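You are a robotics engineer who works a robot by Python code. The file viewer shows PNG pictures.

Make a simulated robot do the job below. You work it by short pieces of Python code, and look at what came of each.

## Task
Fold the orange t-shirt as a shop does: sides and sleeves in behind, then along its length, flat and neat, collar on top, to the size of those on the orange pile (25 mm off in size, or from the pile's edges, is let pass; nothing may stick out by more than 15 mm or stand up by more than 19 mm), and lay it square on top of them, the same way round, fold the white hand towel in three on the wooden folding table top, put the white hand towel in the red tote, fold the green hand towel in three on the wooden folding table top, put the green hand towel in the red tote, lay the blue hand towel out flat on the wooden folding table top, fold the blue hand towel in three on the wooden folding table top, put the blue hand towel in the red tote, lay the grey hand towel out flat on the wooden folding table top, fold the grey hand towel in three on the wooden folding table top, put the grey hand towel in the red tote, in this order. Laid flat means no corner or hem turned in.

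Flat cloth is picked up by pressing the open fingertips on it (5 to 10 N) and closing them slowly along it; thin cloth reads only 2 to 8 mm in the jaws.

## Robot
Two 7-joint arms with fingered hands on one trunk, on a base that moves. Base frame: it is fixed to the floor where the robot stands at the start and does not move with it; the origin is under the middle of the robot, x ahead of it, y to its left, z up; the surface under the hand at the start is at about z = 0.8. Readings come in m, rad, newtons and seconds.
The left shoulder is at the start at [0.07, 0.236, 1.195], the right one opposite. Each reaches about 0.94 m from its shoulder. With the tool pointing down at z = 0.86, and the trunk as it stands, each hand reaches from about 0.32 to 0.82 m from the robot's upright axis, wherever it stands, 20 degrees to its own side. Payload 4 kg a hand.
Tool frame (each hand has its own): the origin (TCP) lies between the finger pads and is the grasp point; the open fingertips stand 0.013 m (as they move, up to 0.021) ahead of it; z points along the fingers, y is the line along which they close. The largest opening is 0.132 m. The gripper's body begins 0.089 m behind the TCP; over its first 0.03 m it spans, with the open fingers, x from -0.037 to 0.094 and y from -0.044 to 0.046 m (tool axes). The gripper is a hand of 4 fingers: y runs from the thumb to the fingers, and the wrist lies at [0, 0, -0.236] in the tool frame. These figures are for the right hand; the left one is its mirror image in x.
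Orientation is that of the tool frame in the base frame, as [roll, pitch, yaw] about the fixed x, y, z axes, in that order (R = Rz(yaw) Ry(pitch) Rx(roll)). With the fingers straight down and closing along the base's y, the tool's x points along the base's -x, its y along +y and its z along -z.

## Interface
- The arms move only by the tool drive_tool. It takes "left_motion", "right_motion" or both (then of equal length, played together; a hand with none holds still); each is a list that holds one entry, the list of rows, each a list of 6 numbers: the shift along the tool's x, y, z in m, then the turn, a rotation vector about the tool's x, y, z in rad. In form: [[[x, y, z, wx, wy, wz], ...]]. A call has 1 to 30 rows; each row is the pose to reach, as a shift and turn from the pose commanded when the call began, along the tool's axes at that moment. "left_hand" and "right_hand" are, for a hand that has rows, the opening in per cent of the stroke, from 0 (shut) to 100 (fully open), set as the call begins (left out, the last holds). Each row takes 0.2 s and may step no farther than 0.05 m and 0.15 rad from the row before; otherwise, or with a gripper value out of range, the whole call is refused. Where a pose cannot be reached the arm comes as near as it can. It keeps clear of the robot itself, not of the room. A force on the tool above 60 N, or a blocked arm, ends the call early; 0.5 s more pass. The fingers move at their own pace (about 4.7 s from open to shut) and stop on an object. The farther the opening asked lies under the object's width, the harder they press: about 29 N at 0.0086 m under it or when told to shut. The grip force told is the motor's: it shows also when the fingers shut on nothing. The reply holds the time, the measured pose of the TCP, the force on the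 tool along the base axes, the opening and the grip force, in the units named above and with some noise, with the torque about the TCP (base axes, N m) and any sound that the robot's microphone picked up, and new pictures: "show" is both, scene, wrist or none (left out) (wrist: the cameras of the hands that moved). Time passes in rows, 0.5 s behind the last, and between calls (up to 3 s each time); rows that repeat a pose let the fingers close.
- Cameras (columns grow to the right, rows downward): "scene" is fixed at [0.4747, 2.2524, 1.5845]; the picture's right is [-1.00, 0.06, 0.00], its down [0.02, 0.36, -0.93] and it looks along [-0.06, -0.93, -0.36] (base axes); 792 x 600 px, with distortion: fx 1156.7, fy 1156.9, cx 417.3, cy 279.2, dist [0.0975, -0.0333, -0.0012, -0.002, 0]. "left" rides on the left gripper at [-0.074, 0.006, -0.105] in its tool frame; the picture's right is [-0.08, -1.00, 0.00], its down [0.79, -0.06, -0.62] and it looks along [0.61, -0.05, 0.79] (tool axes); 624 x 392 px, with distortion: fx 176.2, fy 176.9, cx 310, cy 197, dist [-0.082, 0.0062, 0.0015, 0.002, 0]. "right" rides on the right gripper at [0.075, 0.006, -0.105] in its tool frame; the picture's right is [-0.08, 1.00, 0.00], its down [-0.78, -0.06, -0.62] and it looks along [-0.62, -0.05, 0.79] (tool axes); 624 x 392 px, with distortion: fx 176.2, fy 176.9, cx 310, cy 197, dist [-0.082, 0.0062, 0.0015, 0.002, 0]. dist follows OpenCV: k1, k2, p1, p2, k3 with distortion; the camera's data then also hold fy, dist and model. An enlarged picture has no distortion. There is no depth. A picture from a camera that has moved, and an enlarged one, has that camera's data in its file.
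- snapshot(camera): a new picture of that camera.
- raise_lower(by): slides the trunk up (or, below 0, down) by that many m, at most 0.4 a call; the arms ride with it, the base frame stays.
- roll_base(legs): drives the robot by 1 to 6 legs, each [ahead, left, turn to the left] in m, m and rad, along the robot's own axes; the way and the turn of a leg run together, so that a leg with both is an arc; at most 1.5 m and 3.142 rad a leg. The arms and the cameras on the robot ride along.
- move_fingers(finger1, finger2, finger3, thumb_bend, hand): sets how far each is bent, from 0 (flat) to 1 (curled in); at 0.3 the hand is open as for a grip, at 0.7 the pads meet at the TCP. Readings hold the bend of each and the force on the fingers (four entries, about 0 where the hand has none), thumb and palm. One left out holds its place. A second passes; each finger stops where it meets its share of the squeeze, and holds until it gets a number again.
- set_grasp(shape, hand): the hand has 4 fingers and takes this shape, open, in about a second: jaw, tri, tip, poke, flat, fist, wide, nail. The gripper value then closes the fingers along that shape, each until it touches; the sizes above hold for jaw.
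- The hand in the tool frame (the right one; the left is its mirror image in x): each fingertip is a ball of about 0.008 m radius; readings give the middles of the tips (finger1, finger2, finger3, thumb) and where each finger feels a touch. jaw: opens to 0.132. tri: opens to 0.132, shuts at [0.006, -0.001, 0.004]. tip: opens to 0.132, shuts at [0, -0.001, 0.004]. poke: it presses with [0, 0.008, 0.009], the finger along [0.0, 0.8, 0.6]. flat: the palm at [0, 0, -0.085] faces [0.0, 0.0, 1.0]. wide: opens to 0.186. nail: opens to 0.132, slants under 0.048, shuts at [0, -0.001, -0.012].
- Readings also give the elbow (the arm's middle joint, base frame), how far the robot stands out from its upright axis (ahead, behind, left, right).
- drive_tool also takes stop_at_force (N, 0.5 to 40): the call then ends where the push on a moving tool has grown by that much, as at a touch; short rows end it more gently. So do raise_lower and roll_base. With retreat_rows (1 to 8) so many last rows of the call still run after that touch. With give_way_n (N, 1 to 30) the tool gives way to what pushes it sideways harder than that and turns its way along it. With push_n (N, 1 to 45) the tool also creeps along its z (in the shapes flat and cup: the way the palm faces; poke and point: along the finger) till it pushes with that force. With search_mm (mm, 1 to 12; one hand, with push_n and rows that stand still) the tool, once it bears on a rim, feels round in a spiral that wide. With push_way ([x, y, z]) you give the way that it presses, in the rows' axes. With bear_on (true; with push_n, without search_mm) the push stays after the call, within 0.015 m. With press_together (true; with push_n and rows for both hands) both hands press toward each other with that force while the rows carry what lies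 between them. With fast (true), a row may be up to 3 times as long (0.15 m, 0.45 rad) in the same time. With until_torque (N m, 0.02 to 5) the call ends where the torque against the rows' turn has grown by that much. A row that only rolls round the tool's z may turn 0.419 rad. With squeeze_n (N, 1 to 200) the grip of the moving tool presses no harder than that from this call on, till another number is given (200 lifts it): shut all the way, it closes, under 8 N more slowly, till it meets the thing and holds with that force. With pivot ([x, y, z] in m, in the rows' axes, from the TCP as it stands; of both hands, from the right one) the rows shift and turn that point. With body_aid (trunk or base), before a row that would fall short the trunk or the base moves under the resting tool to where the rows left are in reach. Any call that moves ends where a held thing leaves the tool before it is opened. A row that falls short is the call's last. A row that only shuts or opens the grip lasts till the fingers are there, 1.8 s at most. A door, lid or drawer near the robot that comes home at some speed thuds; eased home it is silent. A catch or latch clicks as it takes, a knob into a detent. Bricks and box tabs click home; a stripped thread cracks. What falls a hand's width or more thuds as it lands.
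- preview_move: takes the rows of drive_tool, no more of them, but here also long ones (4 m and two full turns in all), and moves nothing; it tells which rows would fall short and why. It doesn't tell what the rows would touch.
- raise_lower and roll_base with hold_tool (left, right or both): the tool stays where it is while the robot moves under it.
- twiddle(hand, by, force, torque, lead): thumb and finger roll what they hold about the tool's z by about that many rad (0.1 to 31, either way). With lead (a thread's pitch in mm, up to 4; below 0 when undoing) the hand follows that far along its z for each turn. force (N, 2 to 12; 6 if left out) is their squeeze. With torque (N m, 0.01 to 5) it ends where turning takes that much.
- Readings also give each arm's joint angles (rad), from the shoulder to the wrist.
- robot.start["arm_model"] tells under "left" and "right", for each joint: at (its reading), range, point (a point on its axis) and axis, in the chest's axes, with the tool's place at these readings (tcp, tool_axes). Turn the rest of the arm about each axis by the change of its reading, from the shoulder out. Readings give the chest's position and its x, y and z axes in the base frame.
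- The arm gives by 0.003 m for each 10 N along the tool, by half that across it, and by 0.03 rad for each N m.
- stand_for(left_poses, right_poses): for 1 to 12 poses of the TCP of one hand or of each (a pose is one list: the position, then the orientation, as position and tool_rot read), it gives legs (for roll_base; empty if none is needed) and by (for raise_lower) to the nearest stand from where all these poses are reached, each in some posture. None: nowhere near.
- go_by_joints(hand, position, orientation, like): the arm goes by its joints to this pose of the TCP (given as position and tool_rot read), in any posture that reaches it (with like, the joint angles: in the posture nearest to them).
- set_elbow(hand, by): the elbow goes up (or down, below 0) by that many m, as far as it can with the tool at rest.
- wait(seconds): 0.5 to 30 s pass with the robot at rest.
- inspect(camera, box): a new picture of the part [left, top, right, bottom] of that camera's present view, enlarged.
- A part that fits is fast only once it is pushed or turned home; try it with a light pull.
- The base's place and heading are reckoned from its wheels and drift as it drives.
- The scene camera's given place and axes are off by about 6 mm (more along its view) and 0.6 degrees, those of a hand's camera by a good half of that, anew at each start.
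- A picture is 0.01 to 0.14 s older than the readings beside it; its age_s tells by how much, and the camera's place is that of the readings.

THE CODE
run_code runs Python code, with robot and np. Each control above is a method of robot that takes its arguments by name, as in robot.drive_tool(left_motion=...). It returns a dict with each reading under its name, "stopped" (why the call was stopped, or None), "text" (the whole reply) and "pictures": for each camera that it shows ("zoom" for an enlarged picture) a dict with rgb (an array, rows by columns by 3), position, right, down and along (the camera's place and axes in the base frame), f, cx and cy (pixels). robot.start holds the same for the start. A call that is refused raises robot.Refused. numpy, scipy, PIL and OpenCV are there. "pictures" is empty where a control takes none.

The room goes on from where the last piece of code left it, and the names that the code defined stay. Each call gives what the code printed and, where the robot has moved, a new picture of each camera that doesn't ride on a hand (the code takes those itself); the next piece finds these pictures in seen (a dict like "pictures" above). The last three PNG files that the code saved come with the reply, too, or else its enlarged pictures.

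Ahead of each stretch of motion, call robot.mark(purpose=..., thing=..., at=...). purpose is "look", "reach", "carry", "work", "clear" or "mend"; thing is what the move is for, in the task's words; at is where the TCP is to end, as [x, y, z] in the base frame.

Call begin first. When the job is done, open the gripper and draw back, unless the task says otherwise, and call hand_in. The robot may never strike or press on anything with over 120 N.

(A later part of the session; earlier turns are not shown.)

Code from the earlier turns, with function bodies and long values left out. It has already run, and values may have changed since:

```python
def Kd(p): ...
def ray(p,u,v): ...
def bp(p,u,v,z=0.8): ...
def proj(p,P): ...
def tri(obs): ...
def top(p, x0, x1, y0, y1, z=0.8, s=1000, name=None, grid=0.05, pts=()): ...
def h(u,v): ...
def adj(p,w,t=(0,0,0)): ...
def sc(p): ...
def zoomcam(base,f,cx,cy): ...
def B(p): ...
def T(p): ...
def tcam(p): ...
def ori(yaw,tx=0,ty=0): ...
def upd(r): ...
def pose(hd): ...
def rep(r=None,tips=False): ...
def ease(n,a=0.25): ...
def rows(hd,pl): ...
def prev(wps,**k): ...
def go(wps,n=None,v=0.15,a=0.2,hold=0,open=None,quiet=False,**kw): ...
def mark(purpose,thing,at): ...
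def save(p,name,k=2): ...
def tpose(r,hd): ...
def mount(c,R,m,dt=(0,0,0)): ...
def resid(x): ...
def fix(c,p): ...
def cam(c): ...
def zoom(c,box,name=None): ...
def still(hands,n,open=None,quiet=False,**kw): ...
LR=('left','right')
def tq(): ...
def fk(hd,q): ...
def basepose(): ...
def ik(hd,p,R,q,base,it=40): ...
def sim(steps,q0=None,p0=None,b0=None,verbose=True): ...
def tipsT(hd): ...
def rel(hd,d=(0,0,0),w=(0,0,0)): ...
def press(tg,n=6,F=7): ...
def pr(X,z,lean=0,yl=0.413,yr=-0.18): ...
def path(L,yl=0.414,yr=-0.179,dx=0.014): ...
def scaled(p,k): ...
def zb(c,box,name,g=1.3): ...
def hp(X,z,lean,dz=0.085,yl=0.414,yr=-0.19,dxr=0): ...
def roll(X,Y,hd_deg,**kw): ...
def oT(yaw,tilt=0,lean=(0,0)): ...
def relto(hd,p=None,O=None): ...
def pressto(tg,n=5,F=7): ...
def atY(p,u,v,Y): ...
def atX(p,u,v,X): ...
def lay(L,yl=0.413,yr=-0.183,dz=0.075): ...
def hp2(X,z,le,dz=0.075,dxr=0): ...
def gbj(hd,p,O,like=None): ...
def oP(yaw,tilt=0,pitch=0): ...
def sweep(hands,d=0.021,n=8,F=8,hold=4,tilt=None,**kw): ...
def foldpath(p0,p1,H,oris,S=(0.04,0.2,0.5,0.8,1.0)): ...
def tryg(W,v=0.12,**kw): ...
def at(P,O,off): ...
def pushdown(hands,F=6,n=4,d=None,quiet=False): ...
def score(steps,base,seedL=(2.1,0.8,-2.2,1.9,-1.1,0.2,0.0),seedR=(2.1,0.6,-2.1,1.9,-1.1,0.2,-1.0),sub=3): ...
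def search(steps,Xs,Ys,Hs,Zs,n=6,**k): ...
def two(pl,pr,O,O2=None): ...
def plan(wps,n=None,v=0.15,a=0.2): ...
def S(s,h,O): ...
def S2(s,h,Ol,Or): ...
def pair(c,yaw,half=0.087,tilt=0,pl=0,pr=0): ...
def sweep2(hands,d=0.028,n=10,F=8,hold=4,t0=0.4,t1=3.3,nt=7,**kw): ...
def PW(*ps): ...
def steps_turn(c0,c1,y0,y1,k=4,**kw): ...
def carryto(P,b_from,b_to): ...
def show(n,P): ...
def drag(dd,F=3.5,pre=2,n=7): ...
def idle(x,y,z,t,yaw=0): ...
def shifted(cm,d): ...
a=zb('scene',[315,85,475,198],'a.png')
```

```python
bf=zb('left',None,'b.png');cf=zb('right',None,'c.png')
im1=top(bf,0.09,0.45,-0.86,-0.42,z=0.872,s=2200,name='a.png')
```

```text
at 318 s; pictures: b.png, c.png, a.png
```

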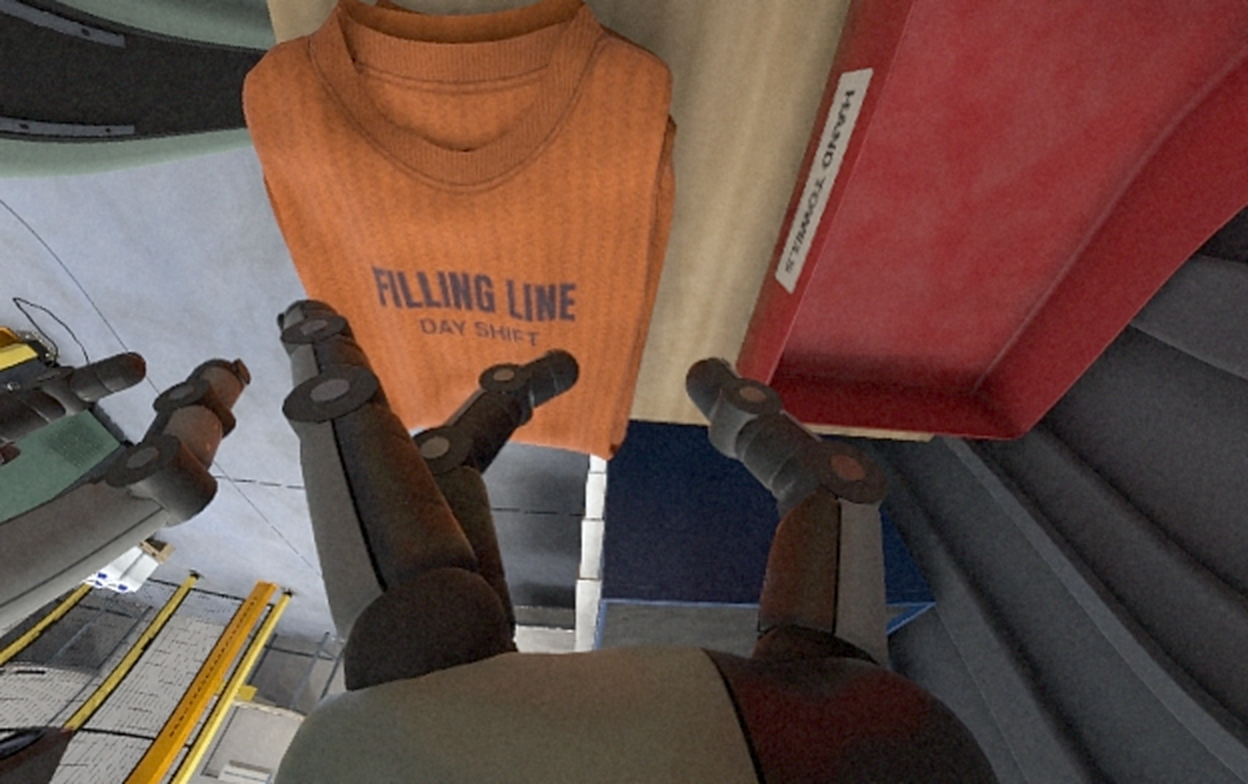

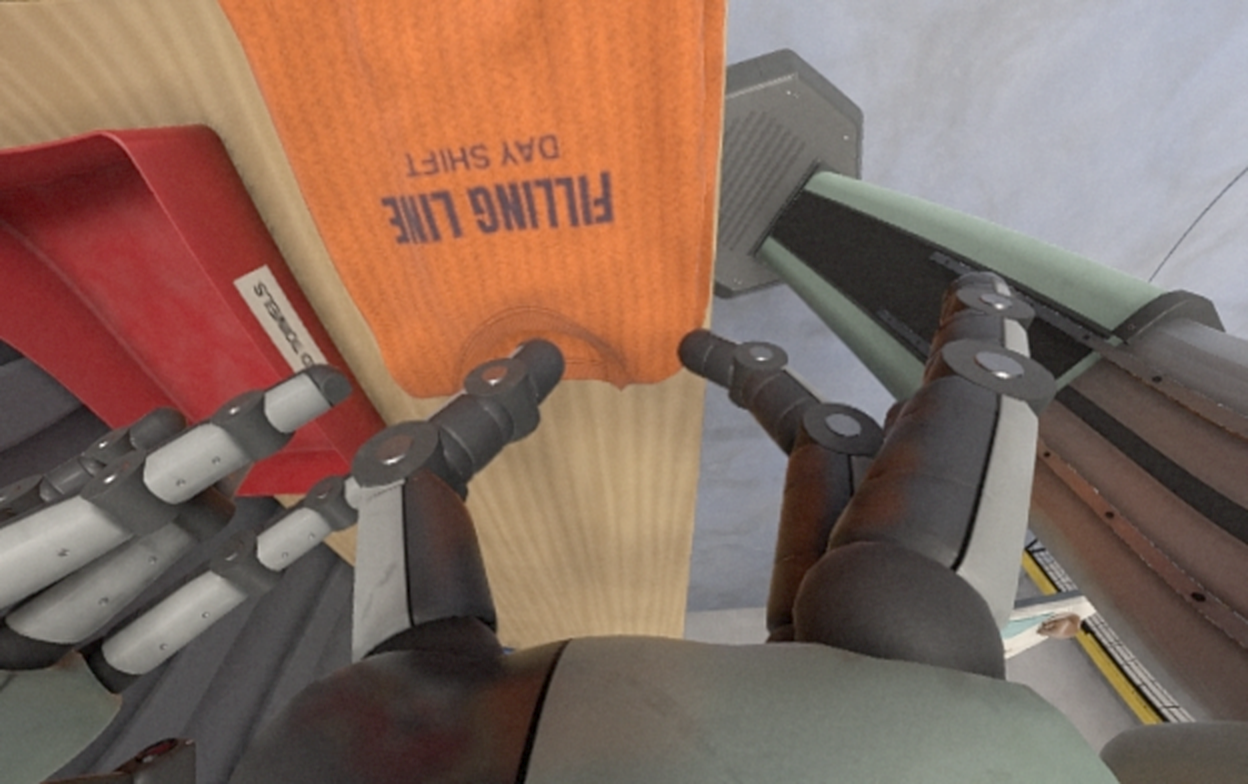

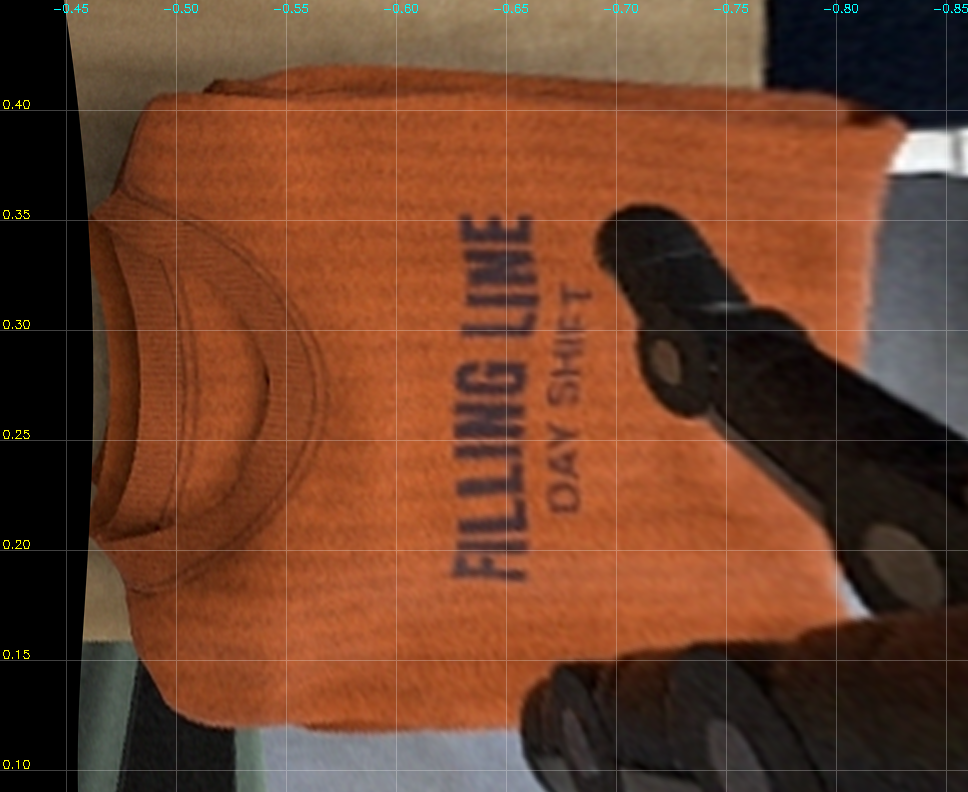

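```python
for nm,u,v,Y in [('far bulge',145,490,-0.55),('far mid',128,420,-0.65),('far fold',117,330,-0.76),('near bulge',1046,470,-0.555),('near hem corner',1066,515,-0.495),('near mid',995,400,-0.64),('top half far',205,480,-0.47),('top half near',1027,465,-0.49),
                 ('pile3 sh far',215,607,-0.465),('pile3 sh near',1054,558,-0.465),('pile2 sh far',208,668,-0.465),('pile2 sh near',1042,613,-0.465),('pile1 sh far',210,730,-0.465),('pile1 sh near',1047,680,-0.465),('pile2 fold far',105,435,-0.775)]:
    print(nm,atY(a,u,v,Y).round(4))
print('R near edge',[bp(cf,u,v,0.872).round(3).tolist() for u,v in [(724,10),(721,110),(716,200),(713,290)]])
a1=zb('scene',[405,105,475,170],'a.png',g=1.6);a2=zb('scene',[320,105,390,170],'b.png',g=1.6)
```

```text
far bulge [ 0.4295 -0.55    0.8755]
far mid [ 0.426  -0.65    0.8745]
far fold [ 0.4197 -0.76    0.8798]
near bulge [ 0.127  -0.555   0.8703]
near hem corner [ 0.1319 -0.495   0.8703]
near mid [ 0.1285 -0.64    0.8737]
top half far [ 0.4173 -0.47    0.8986]
top half near [ 0.1462 -0.49    0.8889]
pile3 sh far [ 0.4153 -0.465   0.858 ]
pile3 sh near [ 0.1416 -0.465   0.864 ]
pile2 sh far [ 0.4179 -0.465   0.8379]
pile2 sh near [ 0.1453 -0.465   0.8457]
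pile1 sh far [ 0.4177 -0.465   0.8173]
pile1 sh near [ 0.1432 -0.465   0.8231]
pile2 fold far [ 0.4235 -0.775   0.8385]
R near edge [[0.123, -0.745, 0.872], [0.122, -0.695, 0.872], [0.122, -0.642, 0.872], [0.12, -0.575, 0.872]]
at 318 s; pictures: a.png, b.png
```

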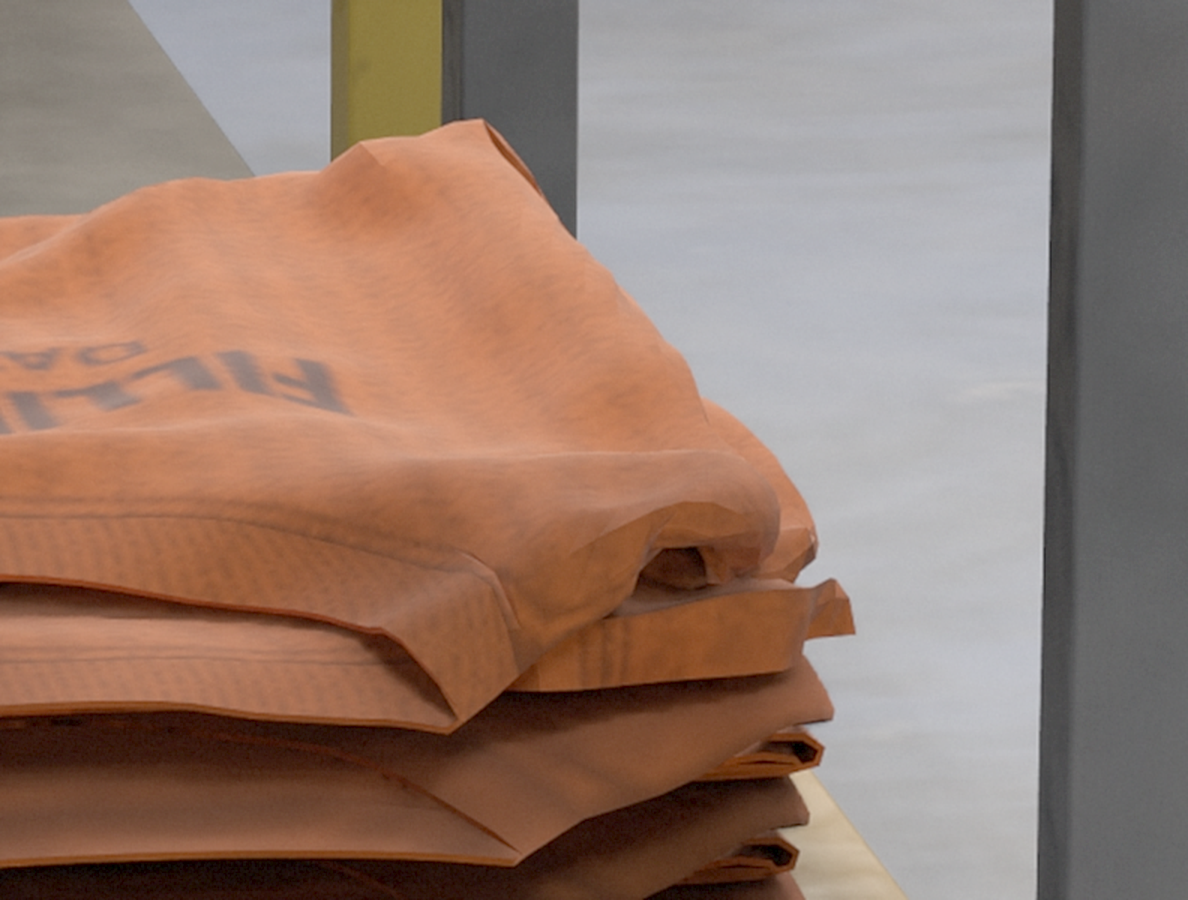

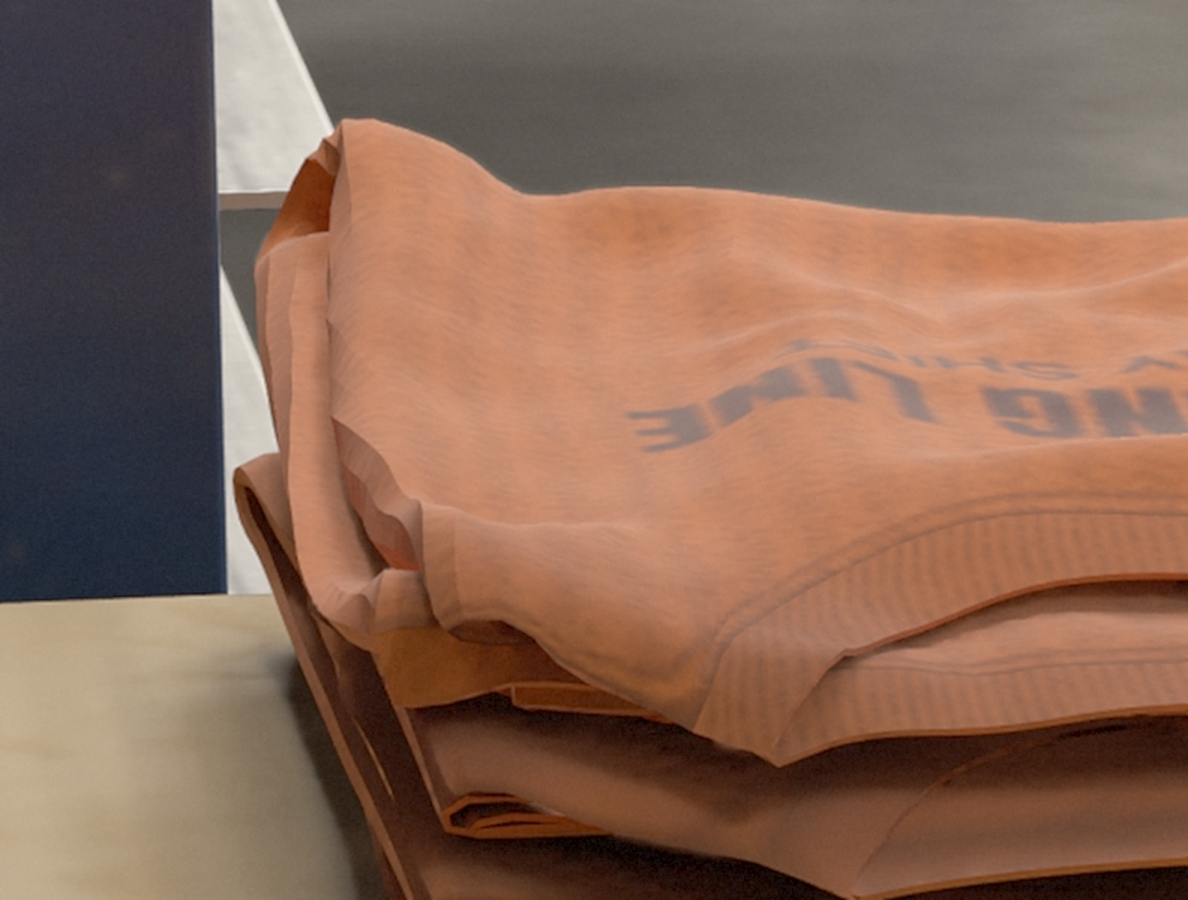

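```python
mark('reach','orange t-shirt',[0.409,-0.61,0.876])
r=tryg({'left':[((0.4095,-0.61,0.93),oP(90,-10)),((0.4095,-0.61,0.877),oP(90,-11))],'right':[((0.1295,-0.615,0.93),oP(90,7)),((0.1295,-0.615,0.875),oP(90,7))]},v=0.11,open=25)
a=zb('scene',[315,85,475,198],'a.png');b=zb('left',[215,110,405,250],'b.png');c=zb('right',[215,105,405,245],'c.png')
```

```text
t 320.5 stopped None base [-0.0905, -0.5346, -0.472] chest z 1.3288
  left [ 0.4099 -0.6104  0.8785] z [-0.18  0.   -0.98] y [-0.98  0.    0.18] F [0.2 0.9 2.7] w 0.033 g 0.1 ff [0.0, 0.0, 0.0, 0.0, 0.1, 0.0] q [ 1.64  0.6  -2.15  1.57 -1.04  0.24 -0.05] elb [ 0.39 -0.37  1.33]
  right [ 0.1288 -0.6153  0.8761] z [ 0.12 -0.   -0.99] y [-0.99 -0.01 -0.12] F [0.4 0.7 2.6] w 0.0321 g 0.1 ff [0.0, 0.0, 0.0, 0.0, 0.0, 0.1] q [ 1.63 -0.21 -2.12  2.08 -1.06 -0.34  0.08] elb [ 0.13 -0.85  1.33]
at 321 s; pictures: scene, a.png, b.png, c.png
```

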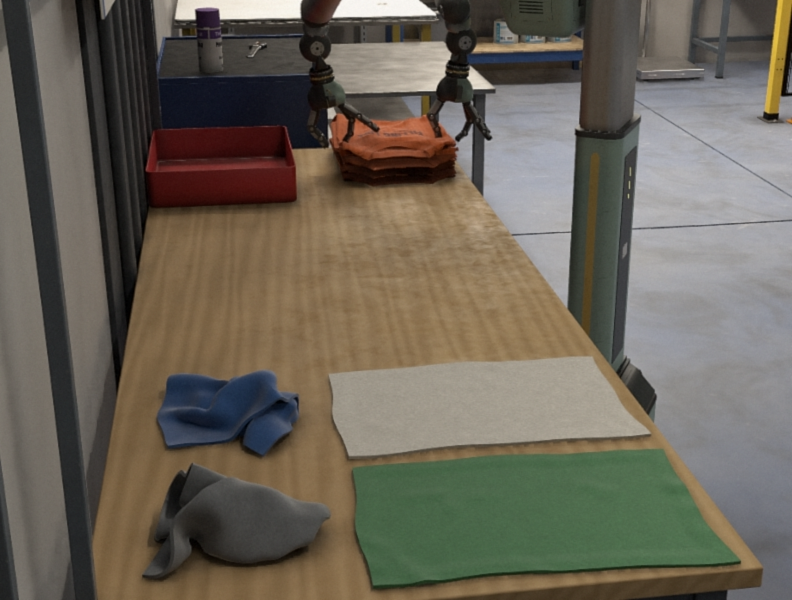

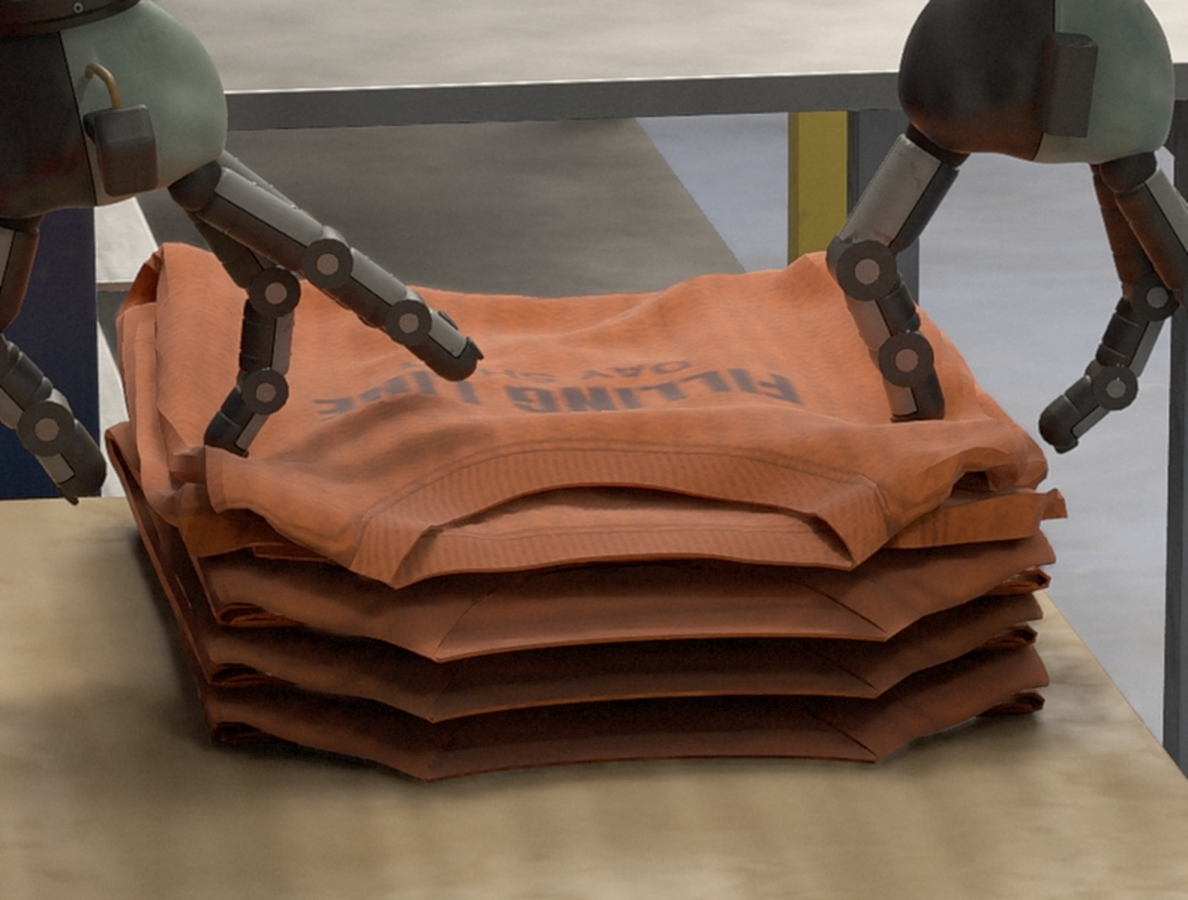

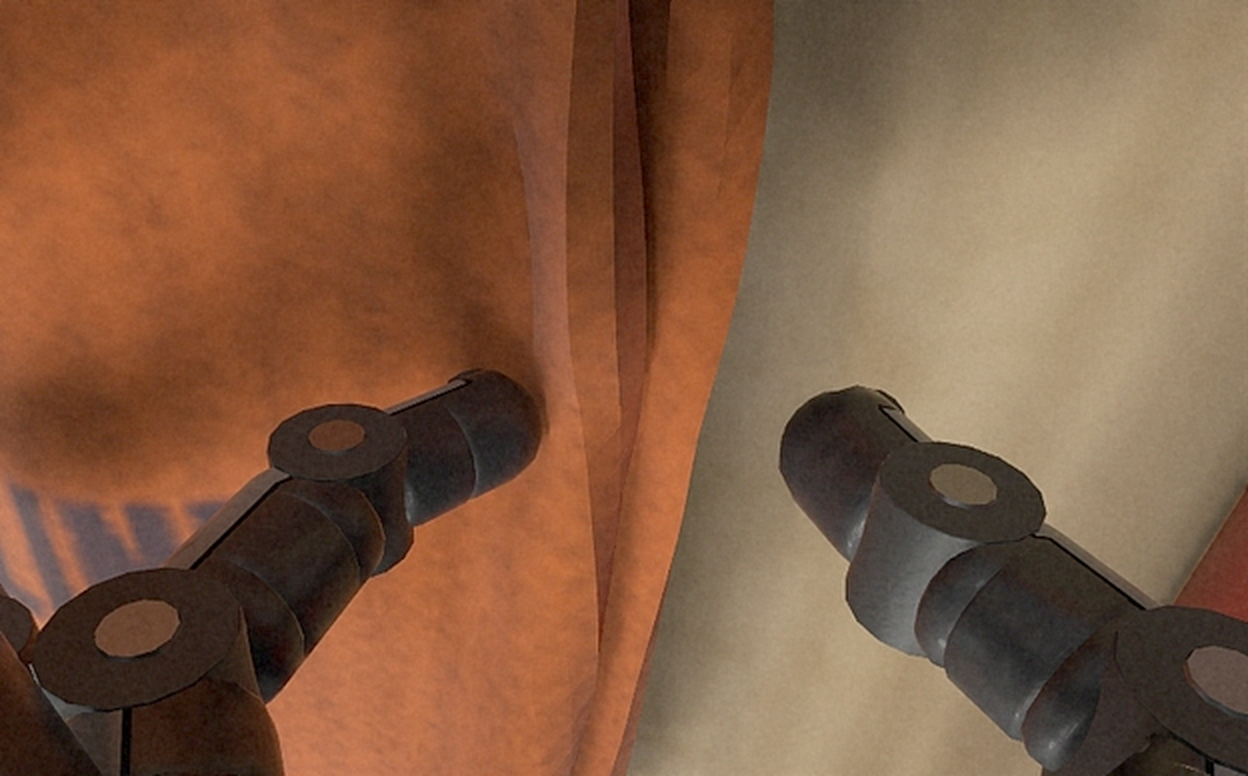

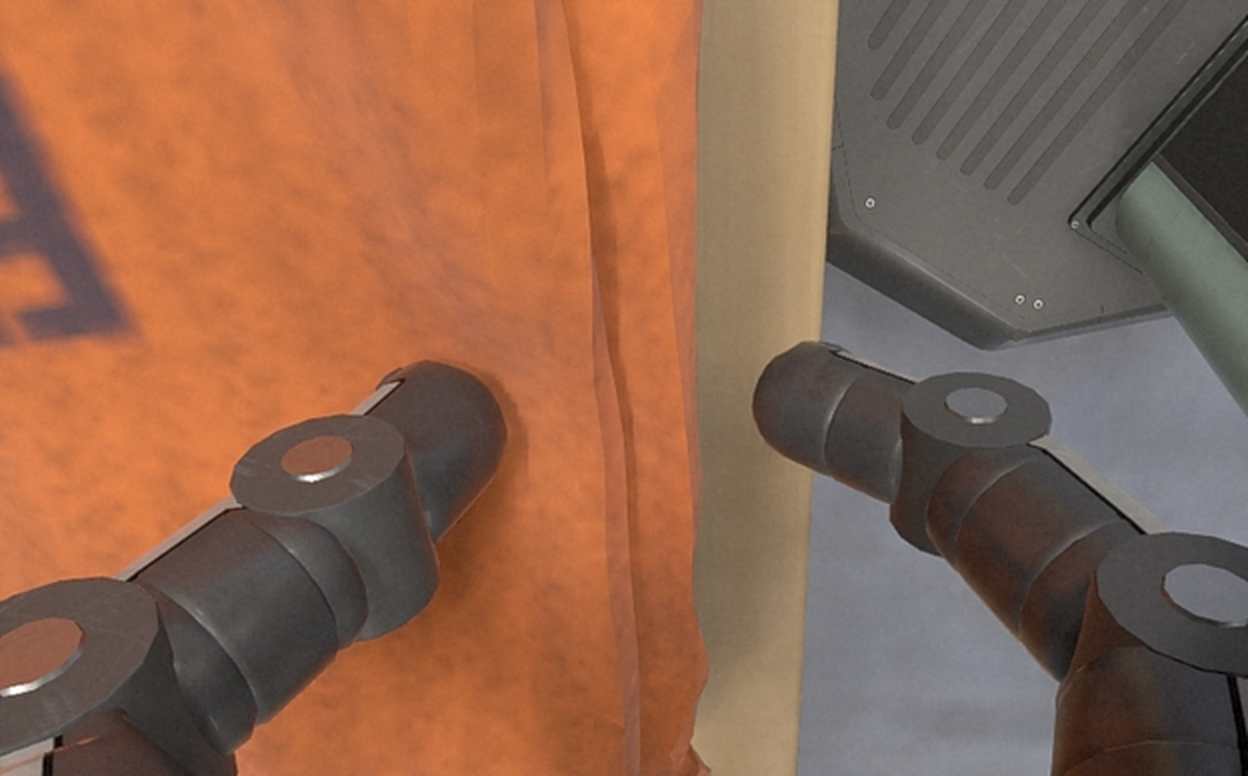

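```python
still(LR,6,open=0)
mark('work','orange t-shirt',[0.4015,-0.607,0.883])
r=tryg({'left':[((0.408,-0.609,0.885),oP(90,-13)),((0.4015,-0.607,0.884),oP(90,-13))],'right':[((0.131,-0.614,0.883),oP(90,7)),((0.1385,-0.611,0.882),oP(90,7))]},n=5)
mark('clear','orange t-shirt',[0.39,-0.58,1.04])
still(LR,3,open=16,quiet=True)
r=tryg({'left':[((0.403,-0.607,0.92),oP(90,-12)),((0.39,-0.56,1.04),oP(90,0))],'right':[((0.137,-0.611,0.92),oP(90,7)),((0.19,-0.67,1.04),oP(90,0))]},v=0.13,open=30)
a=zb('scene',[315,85,475,198],'a.png');bf=zb('left',None,'b.png');cf=zb('right',None,'c.png')
```

```text
t 324.4 stopped None base [-0.0905, -0.5346, -0.472] chest z 1.329
  left [ 0.4096 -0.6103  0.8782] z [-0.19 -0.   -0.98] y [-0.98  0.    0.19] F [-1.2 -0.2  3.3] w 0.0077 g 28.9 ff [0.0, 0.0, 0.0, 0.0, 0.0, 0.0] q [ 1.64  0.6  -2.15  1.57 -1.04  0.24 -0.05] elb [ 0.39 -0.37  1.33]
  right [ 0.1294 -0.616   0.8768] z [ 0.13 -0.   -0.99] y [-0.99 -0.01 -0.13] F [1.3 0.3 3.6] w 0.0055 g 28.9 ff [0.0, 0.0, 0.1, 0.0, 0.0, 0.1] q [ 1.63 -0.21 -2.12  2.08 -1.06 -0.34  0.08] elb [ 0.13 -0.85  1.33]
t 326.5 stopped None base [-0.0905, -0.5346, -0.472] chest z 1.329
  left [ 0.4024 -0.6073  0.8837] z [-0.23  0.   -0.97] y [-0.97  0.    0.23] F [ 0.7 -0.5  1.1] w 0.0077 g 28.9 ff [0.1, 0.1, 0.0, 0.0, 0.0, 0.0] q [ 1.64  0.61 -2.14  1.57 -1.06  0.28 -0.06] elb [ 0.39 -0.37  1.33]
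  right [ 0.1381 -0.6103  0.8813] z [ 0.12  0.   -0.99] y [-0.99  0.   -0.12] F [-0.6  0.1  1.6] w 0.0055 g 29.0 ff [0.0, 0.0, 0.0, 0.0, 0.1, 0.0] q [ 1.64 -0.21 -2.1   2.05 -1.06 -0.3   0.07] elb [ 0.13 -0.85  1.34]
t 330.5 stopped None base [-0.0905, -0.5346, -0.472] chest z 1.3295
  left [ 0.3889 -0.5595  1.0403] z [ 0. -0. -1.] y [-1. -0. -0.] F [ 0.1 -0.2  0.8] w 0.0392 g 0.1 ff [0.1, 0.1, 0.0, 0.1, 0.1, 0.0] q [ 2.02  0.84 -2.07  2.07 -1.29  0.18  0.17] elb [ 0.37 -0.28  1.43]
  right [ 0.1898 -0.6705  1.0401] z [ 0.  0. -1.] y [-1.  0. -0.] F [-0.   0.7  0.4] w 0.0396 g 0.0 ff [0.0, 0.0, 0.1, 0.0, 0.0, 0.1] q [ 1.94  0.04 -1.82  2.05 -1.2   0.21 -0.13] elb [ 0.08 -0.92  1.45]
at 330 s; pictures: scene, a.png, b.png, c.png
```

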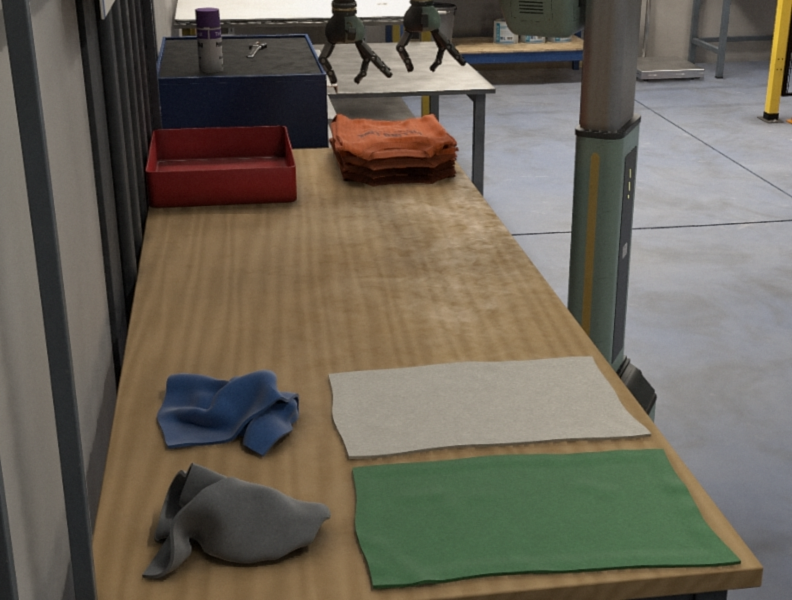

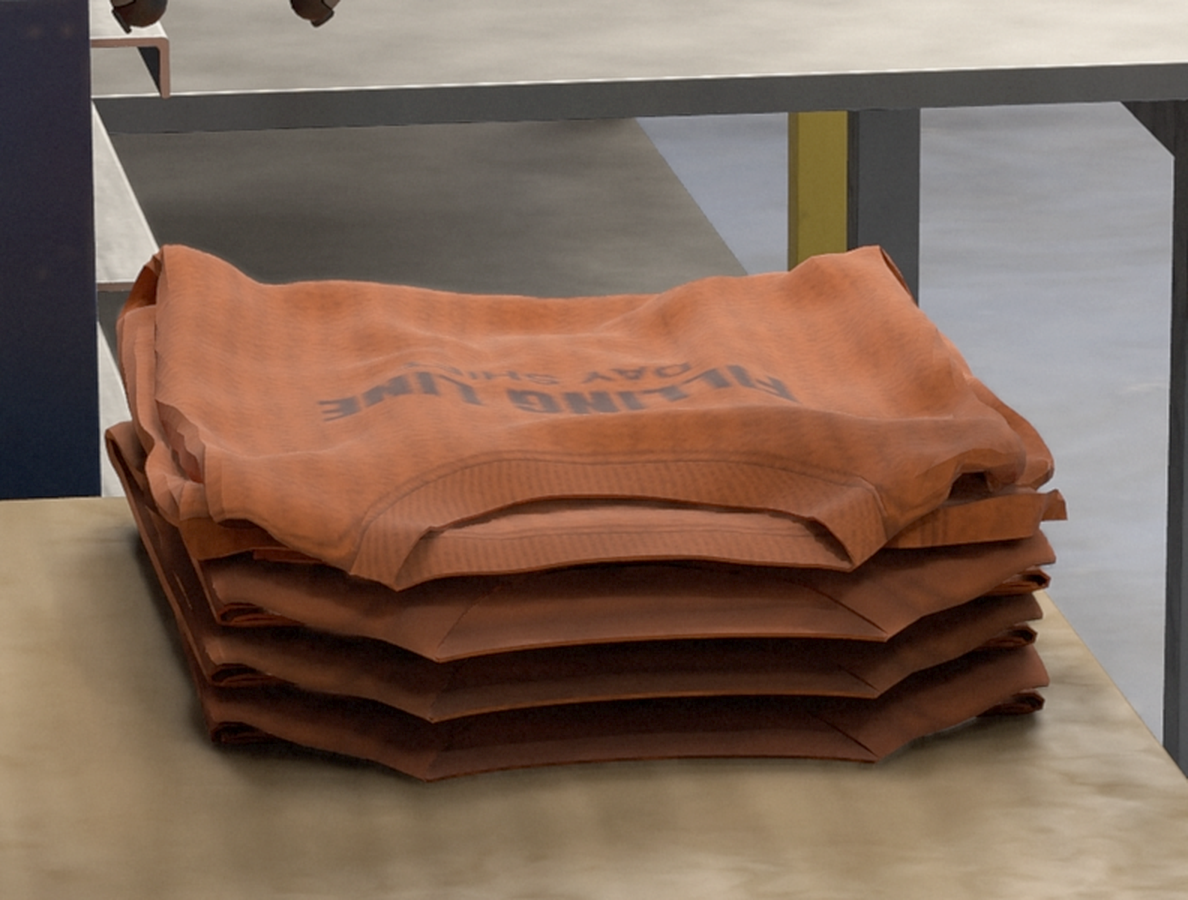

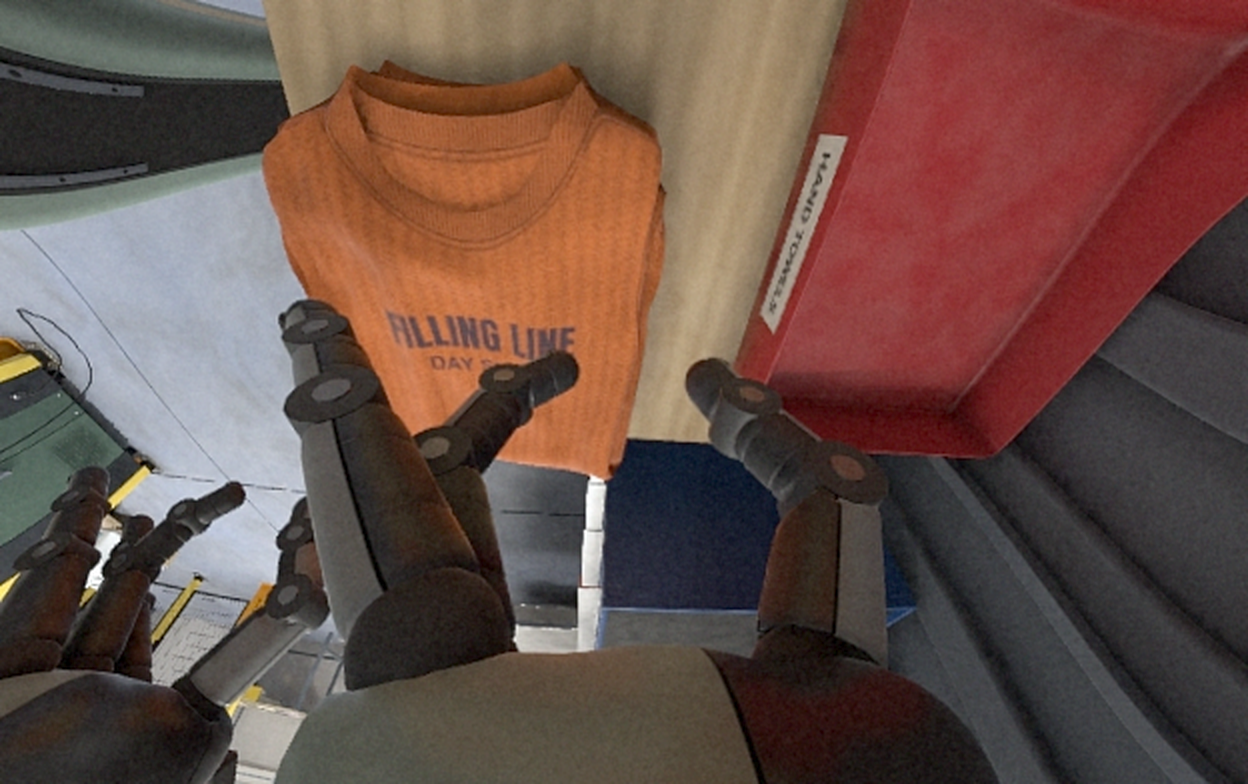

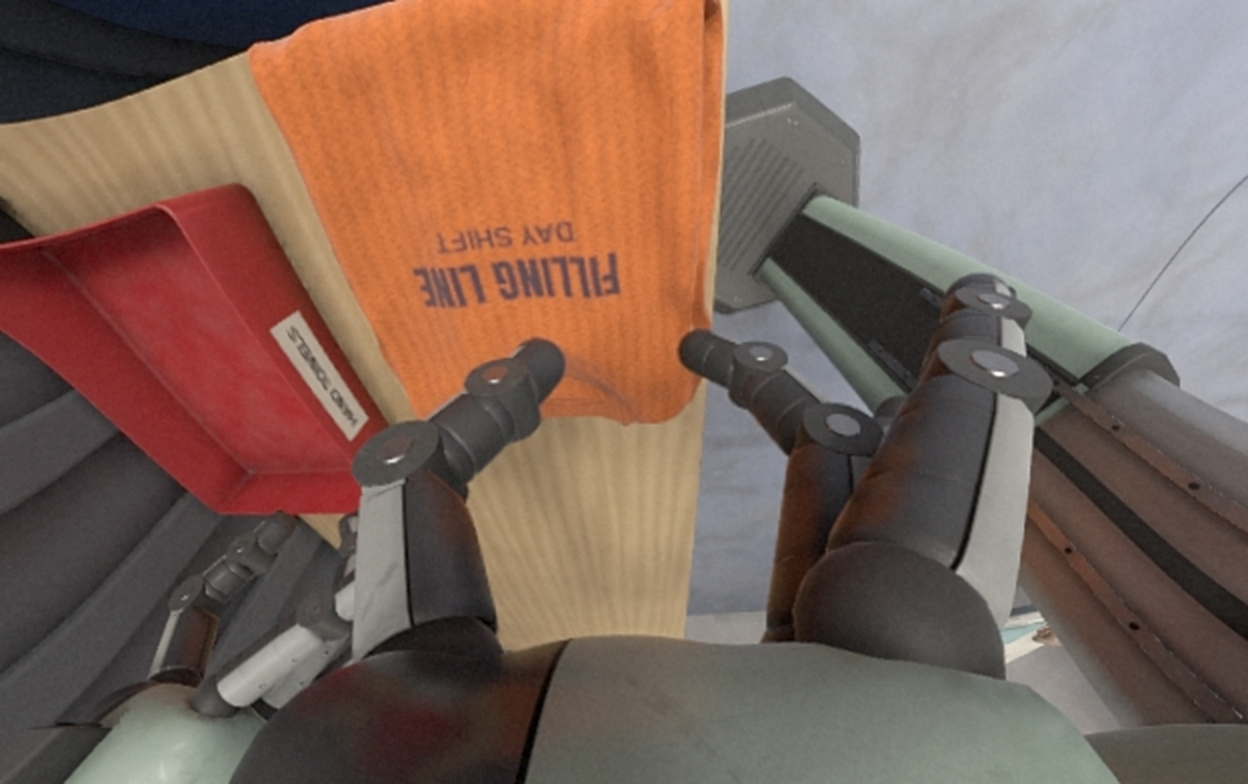

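```python
b=zb('left',[280,50,360,250],'b.png');c=zb('right',[320,0,400,215],'c.png')
top(bf,0.09,0.45,-0.86,-0.42,z=0.873,s=2200,name='a.png');top(cf,0.09,0.45,-0.86,-0.42,z=0.873,s=2200,name='d.png')
```

```text
at 330 s; pictures: c.png, a.png, d.png
```

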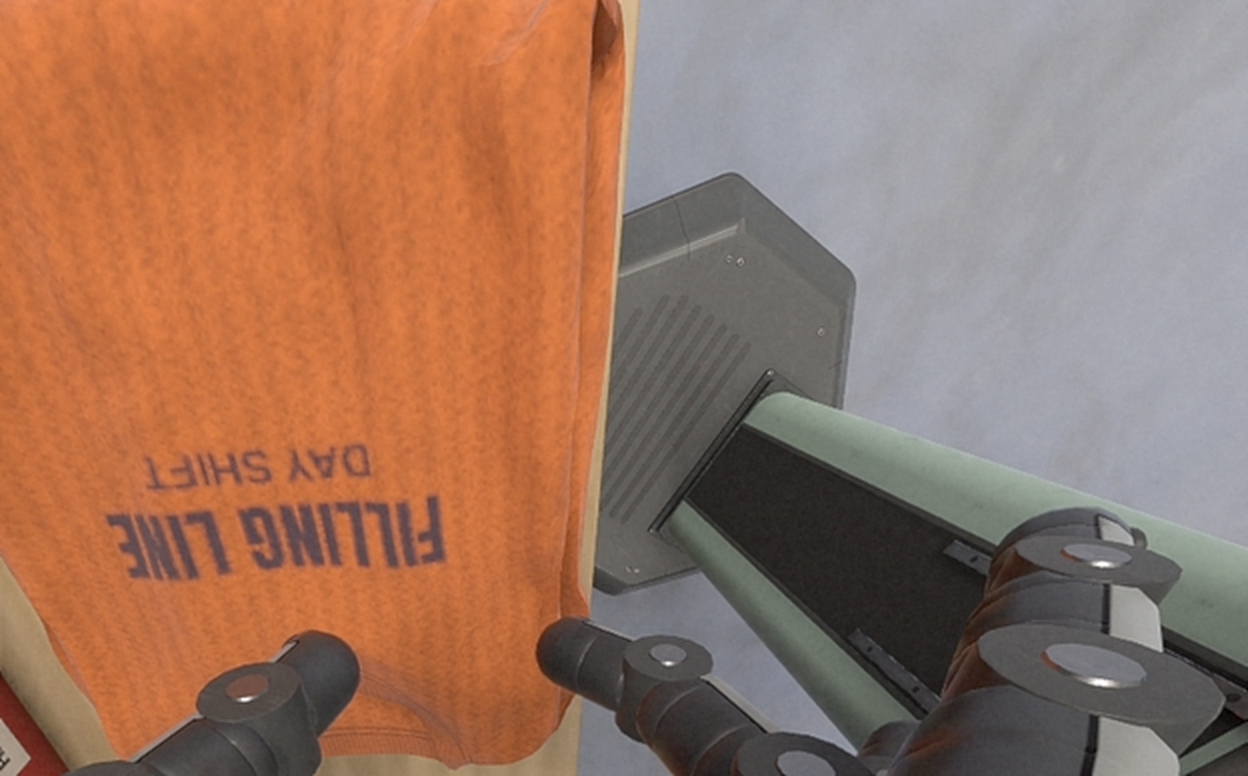

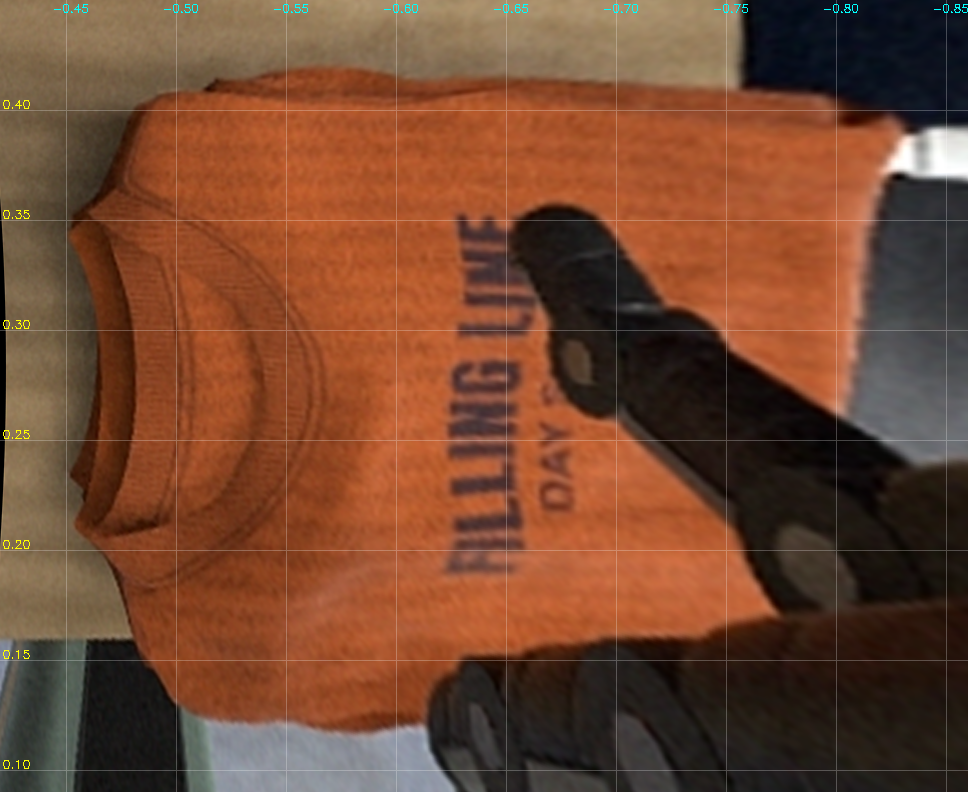

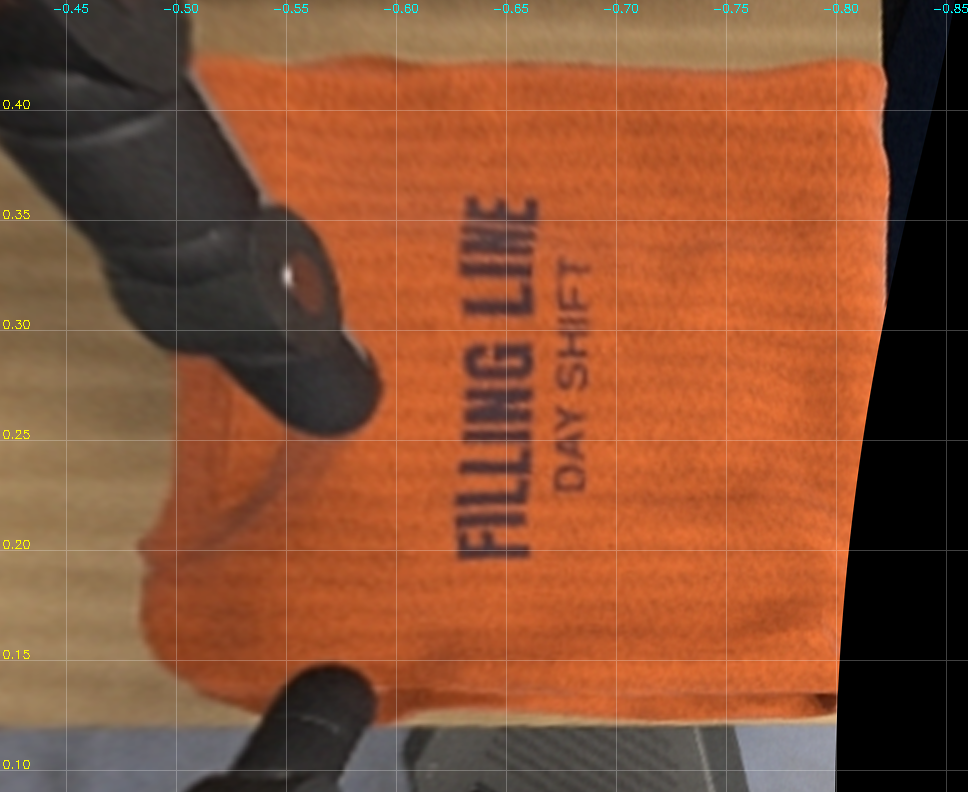

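```python
mark('reach','orange t-shirt',[0.4095,-0.567,0.877])
r=tryg({'left':[((0.4095,-0.567,0.93),oP(90,-11)),((0.4095,-0.567,0.877),oP(90,-12))],'right':[((0.1285,-0.578,0.93),oP(90,6)),((0.1285,-0.574,0.875),oP(90,6))]},v=0.11,open=25)
still(LR,6,open=0)
mark('work','orange t-shirt',[0.3995,-0.566,0.883])
r=tryg({'left':[((0.407,-0.567,0.885),oP(90,-14)),((0.3995,-0.566,0.884),oP(90,-14))],'right':[((0.131,-0.574,0.883),oP(90,6)),((0.139,-0.573,0.882),oP(90,6))]},n=5)
mark('clear','orange t-shirt',[0.39,-0.54,1.04])
still(LR,3,open=16,quiet=True)
r=tryg({'left':[((0.401,-0.566,0.92),oP(90,-12)),((0.39,-0.54,1.04),oP(90,0))],'right':[((0.138,-0.574,0.92),oP(90,6)),((0.19,-0.62,1.04),oP(90,0))]},v=0.13,open=30)
a=zb('scene',[315,85,475,198],'a.png');bf=cam('left');cf=cam('right')
top(bf,0.09,0.45,-0.86,-0.42,z=0.873,s=2200,name='b.png');top(cf,0.09,0.45,-0.86,-0.42,z=0.873,s=2200,name='c.png')
```

```text
t 333.3 stopped None base [-0.0905, -0.5346, -0.472] chest z 1.3284
  left [ 0.4098 -0.5664  0.8771] z [-0.21  0.01 -0.98] y [-0.98 -0.    0.21] F [0.6 0.9 2.8] w 0.0334 g 0.0 ff [0.0, 0.1, 0.0, 0.1, 0.1, 0.0] q [ 1.66  0.7  -2.18  1.63 -1.04  0.24 -0.1 ] elb [ 0.39 -0.34  1.34]
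  right [ 0.1283 -0.574   0.8759] z [ 0.1   0.   -0.99] y [-0.99  0.   -0.1 ] F [0.6 1.1 4.6] w 0.0323 g 0.0 ff [0.1, 0.0, 0.0, 0.0, 0.0, 0.1] q [ 1.55 -0.29 -2.04  2.   -1.16 -0.31  0.11] elb [ 0.14 -0.83  1.31]
t 336.8 stopped None base [-0.0905, -0.5346, -0.472] chest z 1.3283
  left [ 0.4094 -0.5667  0.877 ] z [-0.21  0.01 -0.98] y [-0.98 -0.    0.21] F [-1.3  0.1  2.8] w 0.0068 g 28.5 ff [0.0, 0.0, 0.0, 0.0, 0.0, 0.1] q [ 1.66  0.7  -2.18  1.63 -1.04  0.24 -0.1 ] elb [ 0.39 -0.34  1.34]
  right [ 0.1287 -0.5744  0.8758] z [ 0.11 -0.   -0.99] y [-0.99  0.   -0.11] F [2.2 0.4 4.7] w 0.0084 g 28.8 ff [0.0, 0.0, 0.1, 0.0, 0.0, 0.0] q [ 1.55 -0.29 -2.04  2.   -1.16 -0.32  0.11] elb [ 0.14 -0.83  1.31]
t 339.2 stopped None base [-0.0905, -0.5346, -0.472] chest z 1.3283
  left [ 0.4006 -0.5662  0.8838] z [-0.24 -0.   -0.97] y [-0.97  0.    0.24] F [ 0.7 -0.2  0.9] w 0.0066 g 28.6 ff [0.1, 0.1, 0.0, 0.1, 0.0, 0.0] q [ 1.67  0.72 -2.17  1.65 -1.05  0.27 -0.1 ] elb [ 0.39 -0.33  1.34]
  right [ 0.1384 -0.5728  0.8809] z [ 0.1  -0.   -0.99] y [-0.99  0.   -0.1 ] F [-0.6 -0.   0.8] w 0.0079 g 29.8 ff [0.1, 0.0, 0.0, 0.0, 0.0, 0.0] q [ 1.56 -0.28 -2.03  1.97 -1.16 -0.28  0.09] elb [ 0.14 -0.83  1.31]
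t 343.7 stopped None base [-0.0905, -0.5346, -0.472] chest z 1.3283
  left [ 0.39   -0.5398  1.0397] z [-0. -0. -1.] y [-1. -0.  0.] F [ 0.3 -0.3  0.4] w 0.0389 g 0.1 ff [0.1, 0.0, 0.0, 0.0, 0.0, 0.1] q [ 2.03  0.9  -2.08  2.09 -1.31  0.18  0.14] elb [ 0.37 -0.26  1.42]
  right [ 0.1915 -0.6194  1.04  ] z [-0.   -0.01 -1.  ] y [-1.   -0.01  0.  ] F [ 0.3  0.4 -0.5] w 0.0389 g 0.1 ff [0.0, 0.1, 0.1, 0.0, 0.0, 0.1] q [ 1.96 -0.1  -1.79  1.98 -1.18  0.24 -0.04] elb [ 0.1  -0.87  1.45]
at 344 s; pictures: scene, a.png, b.png, c.png
```

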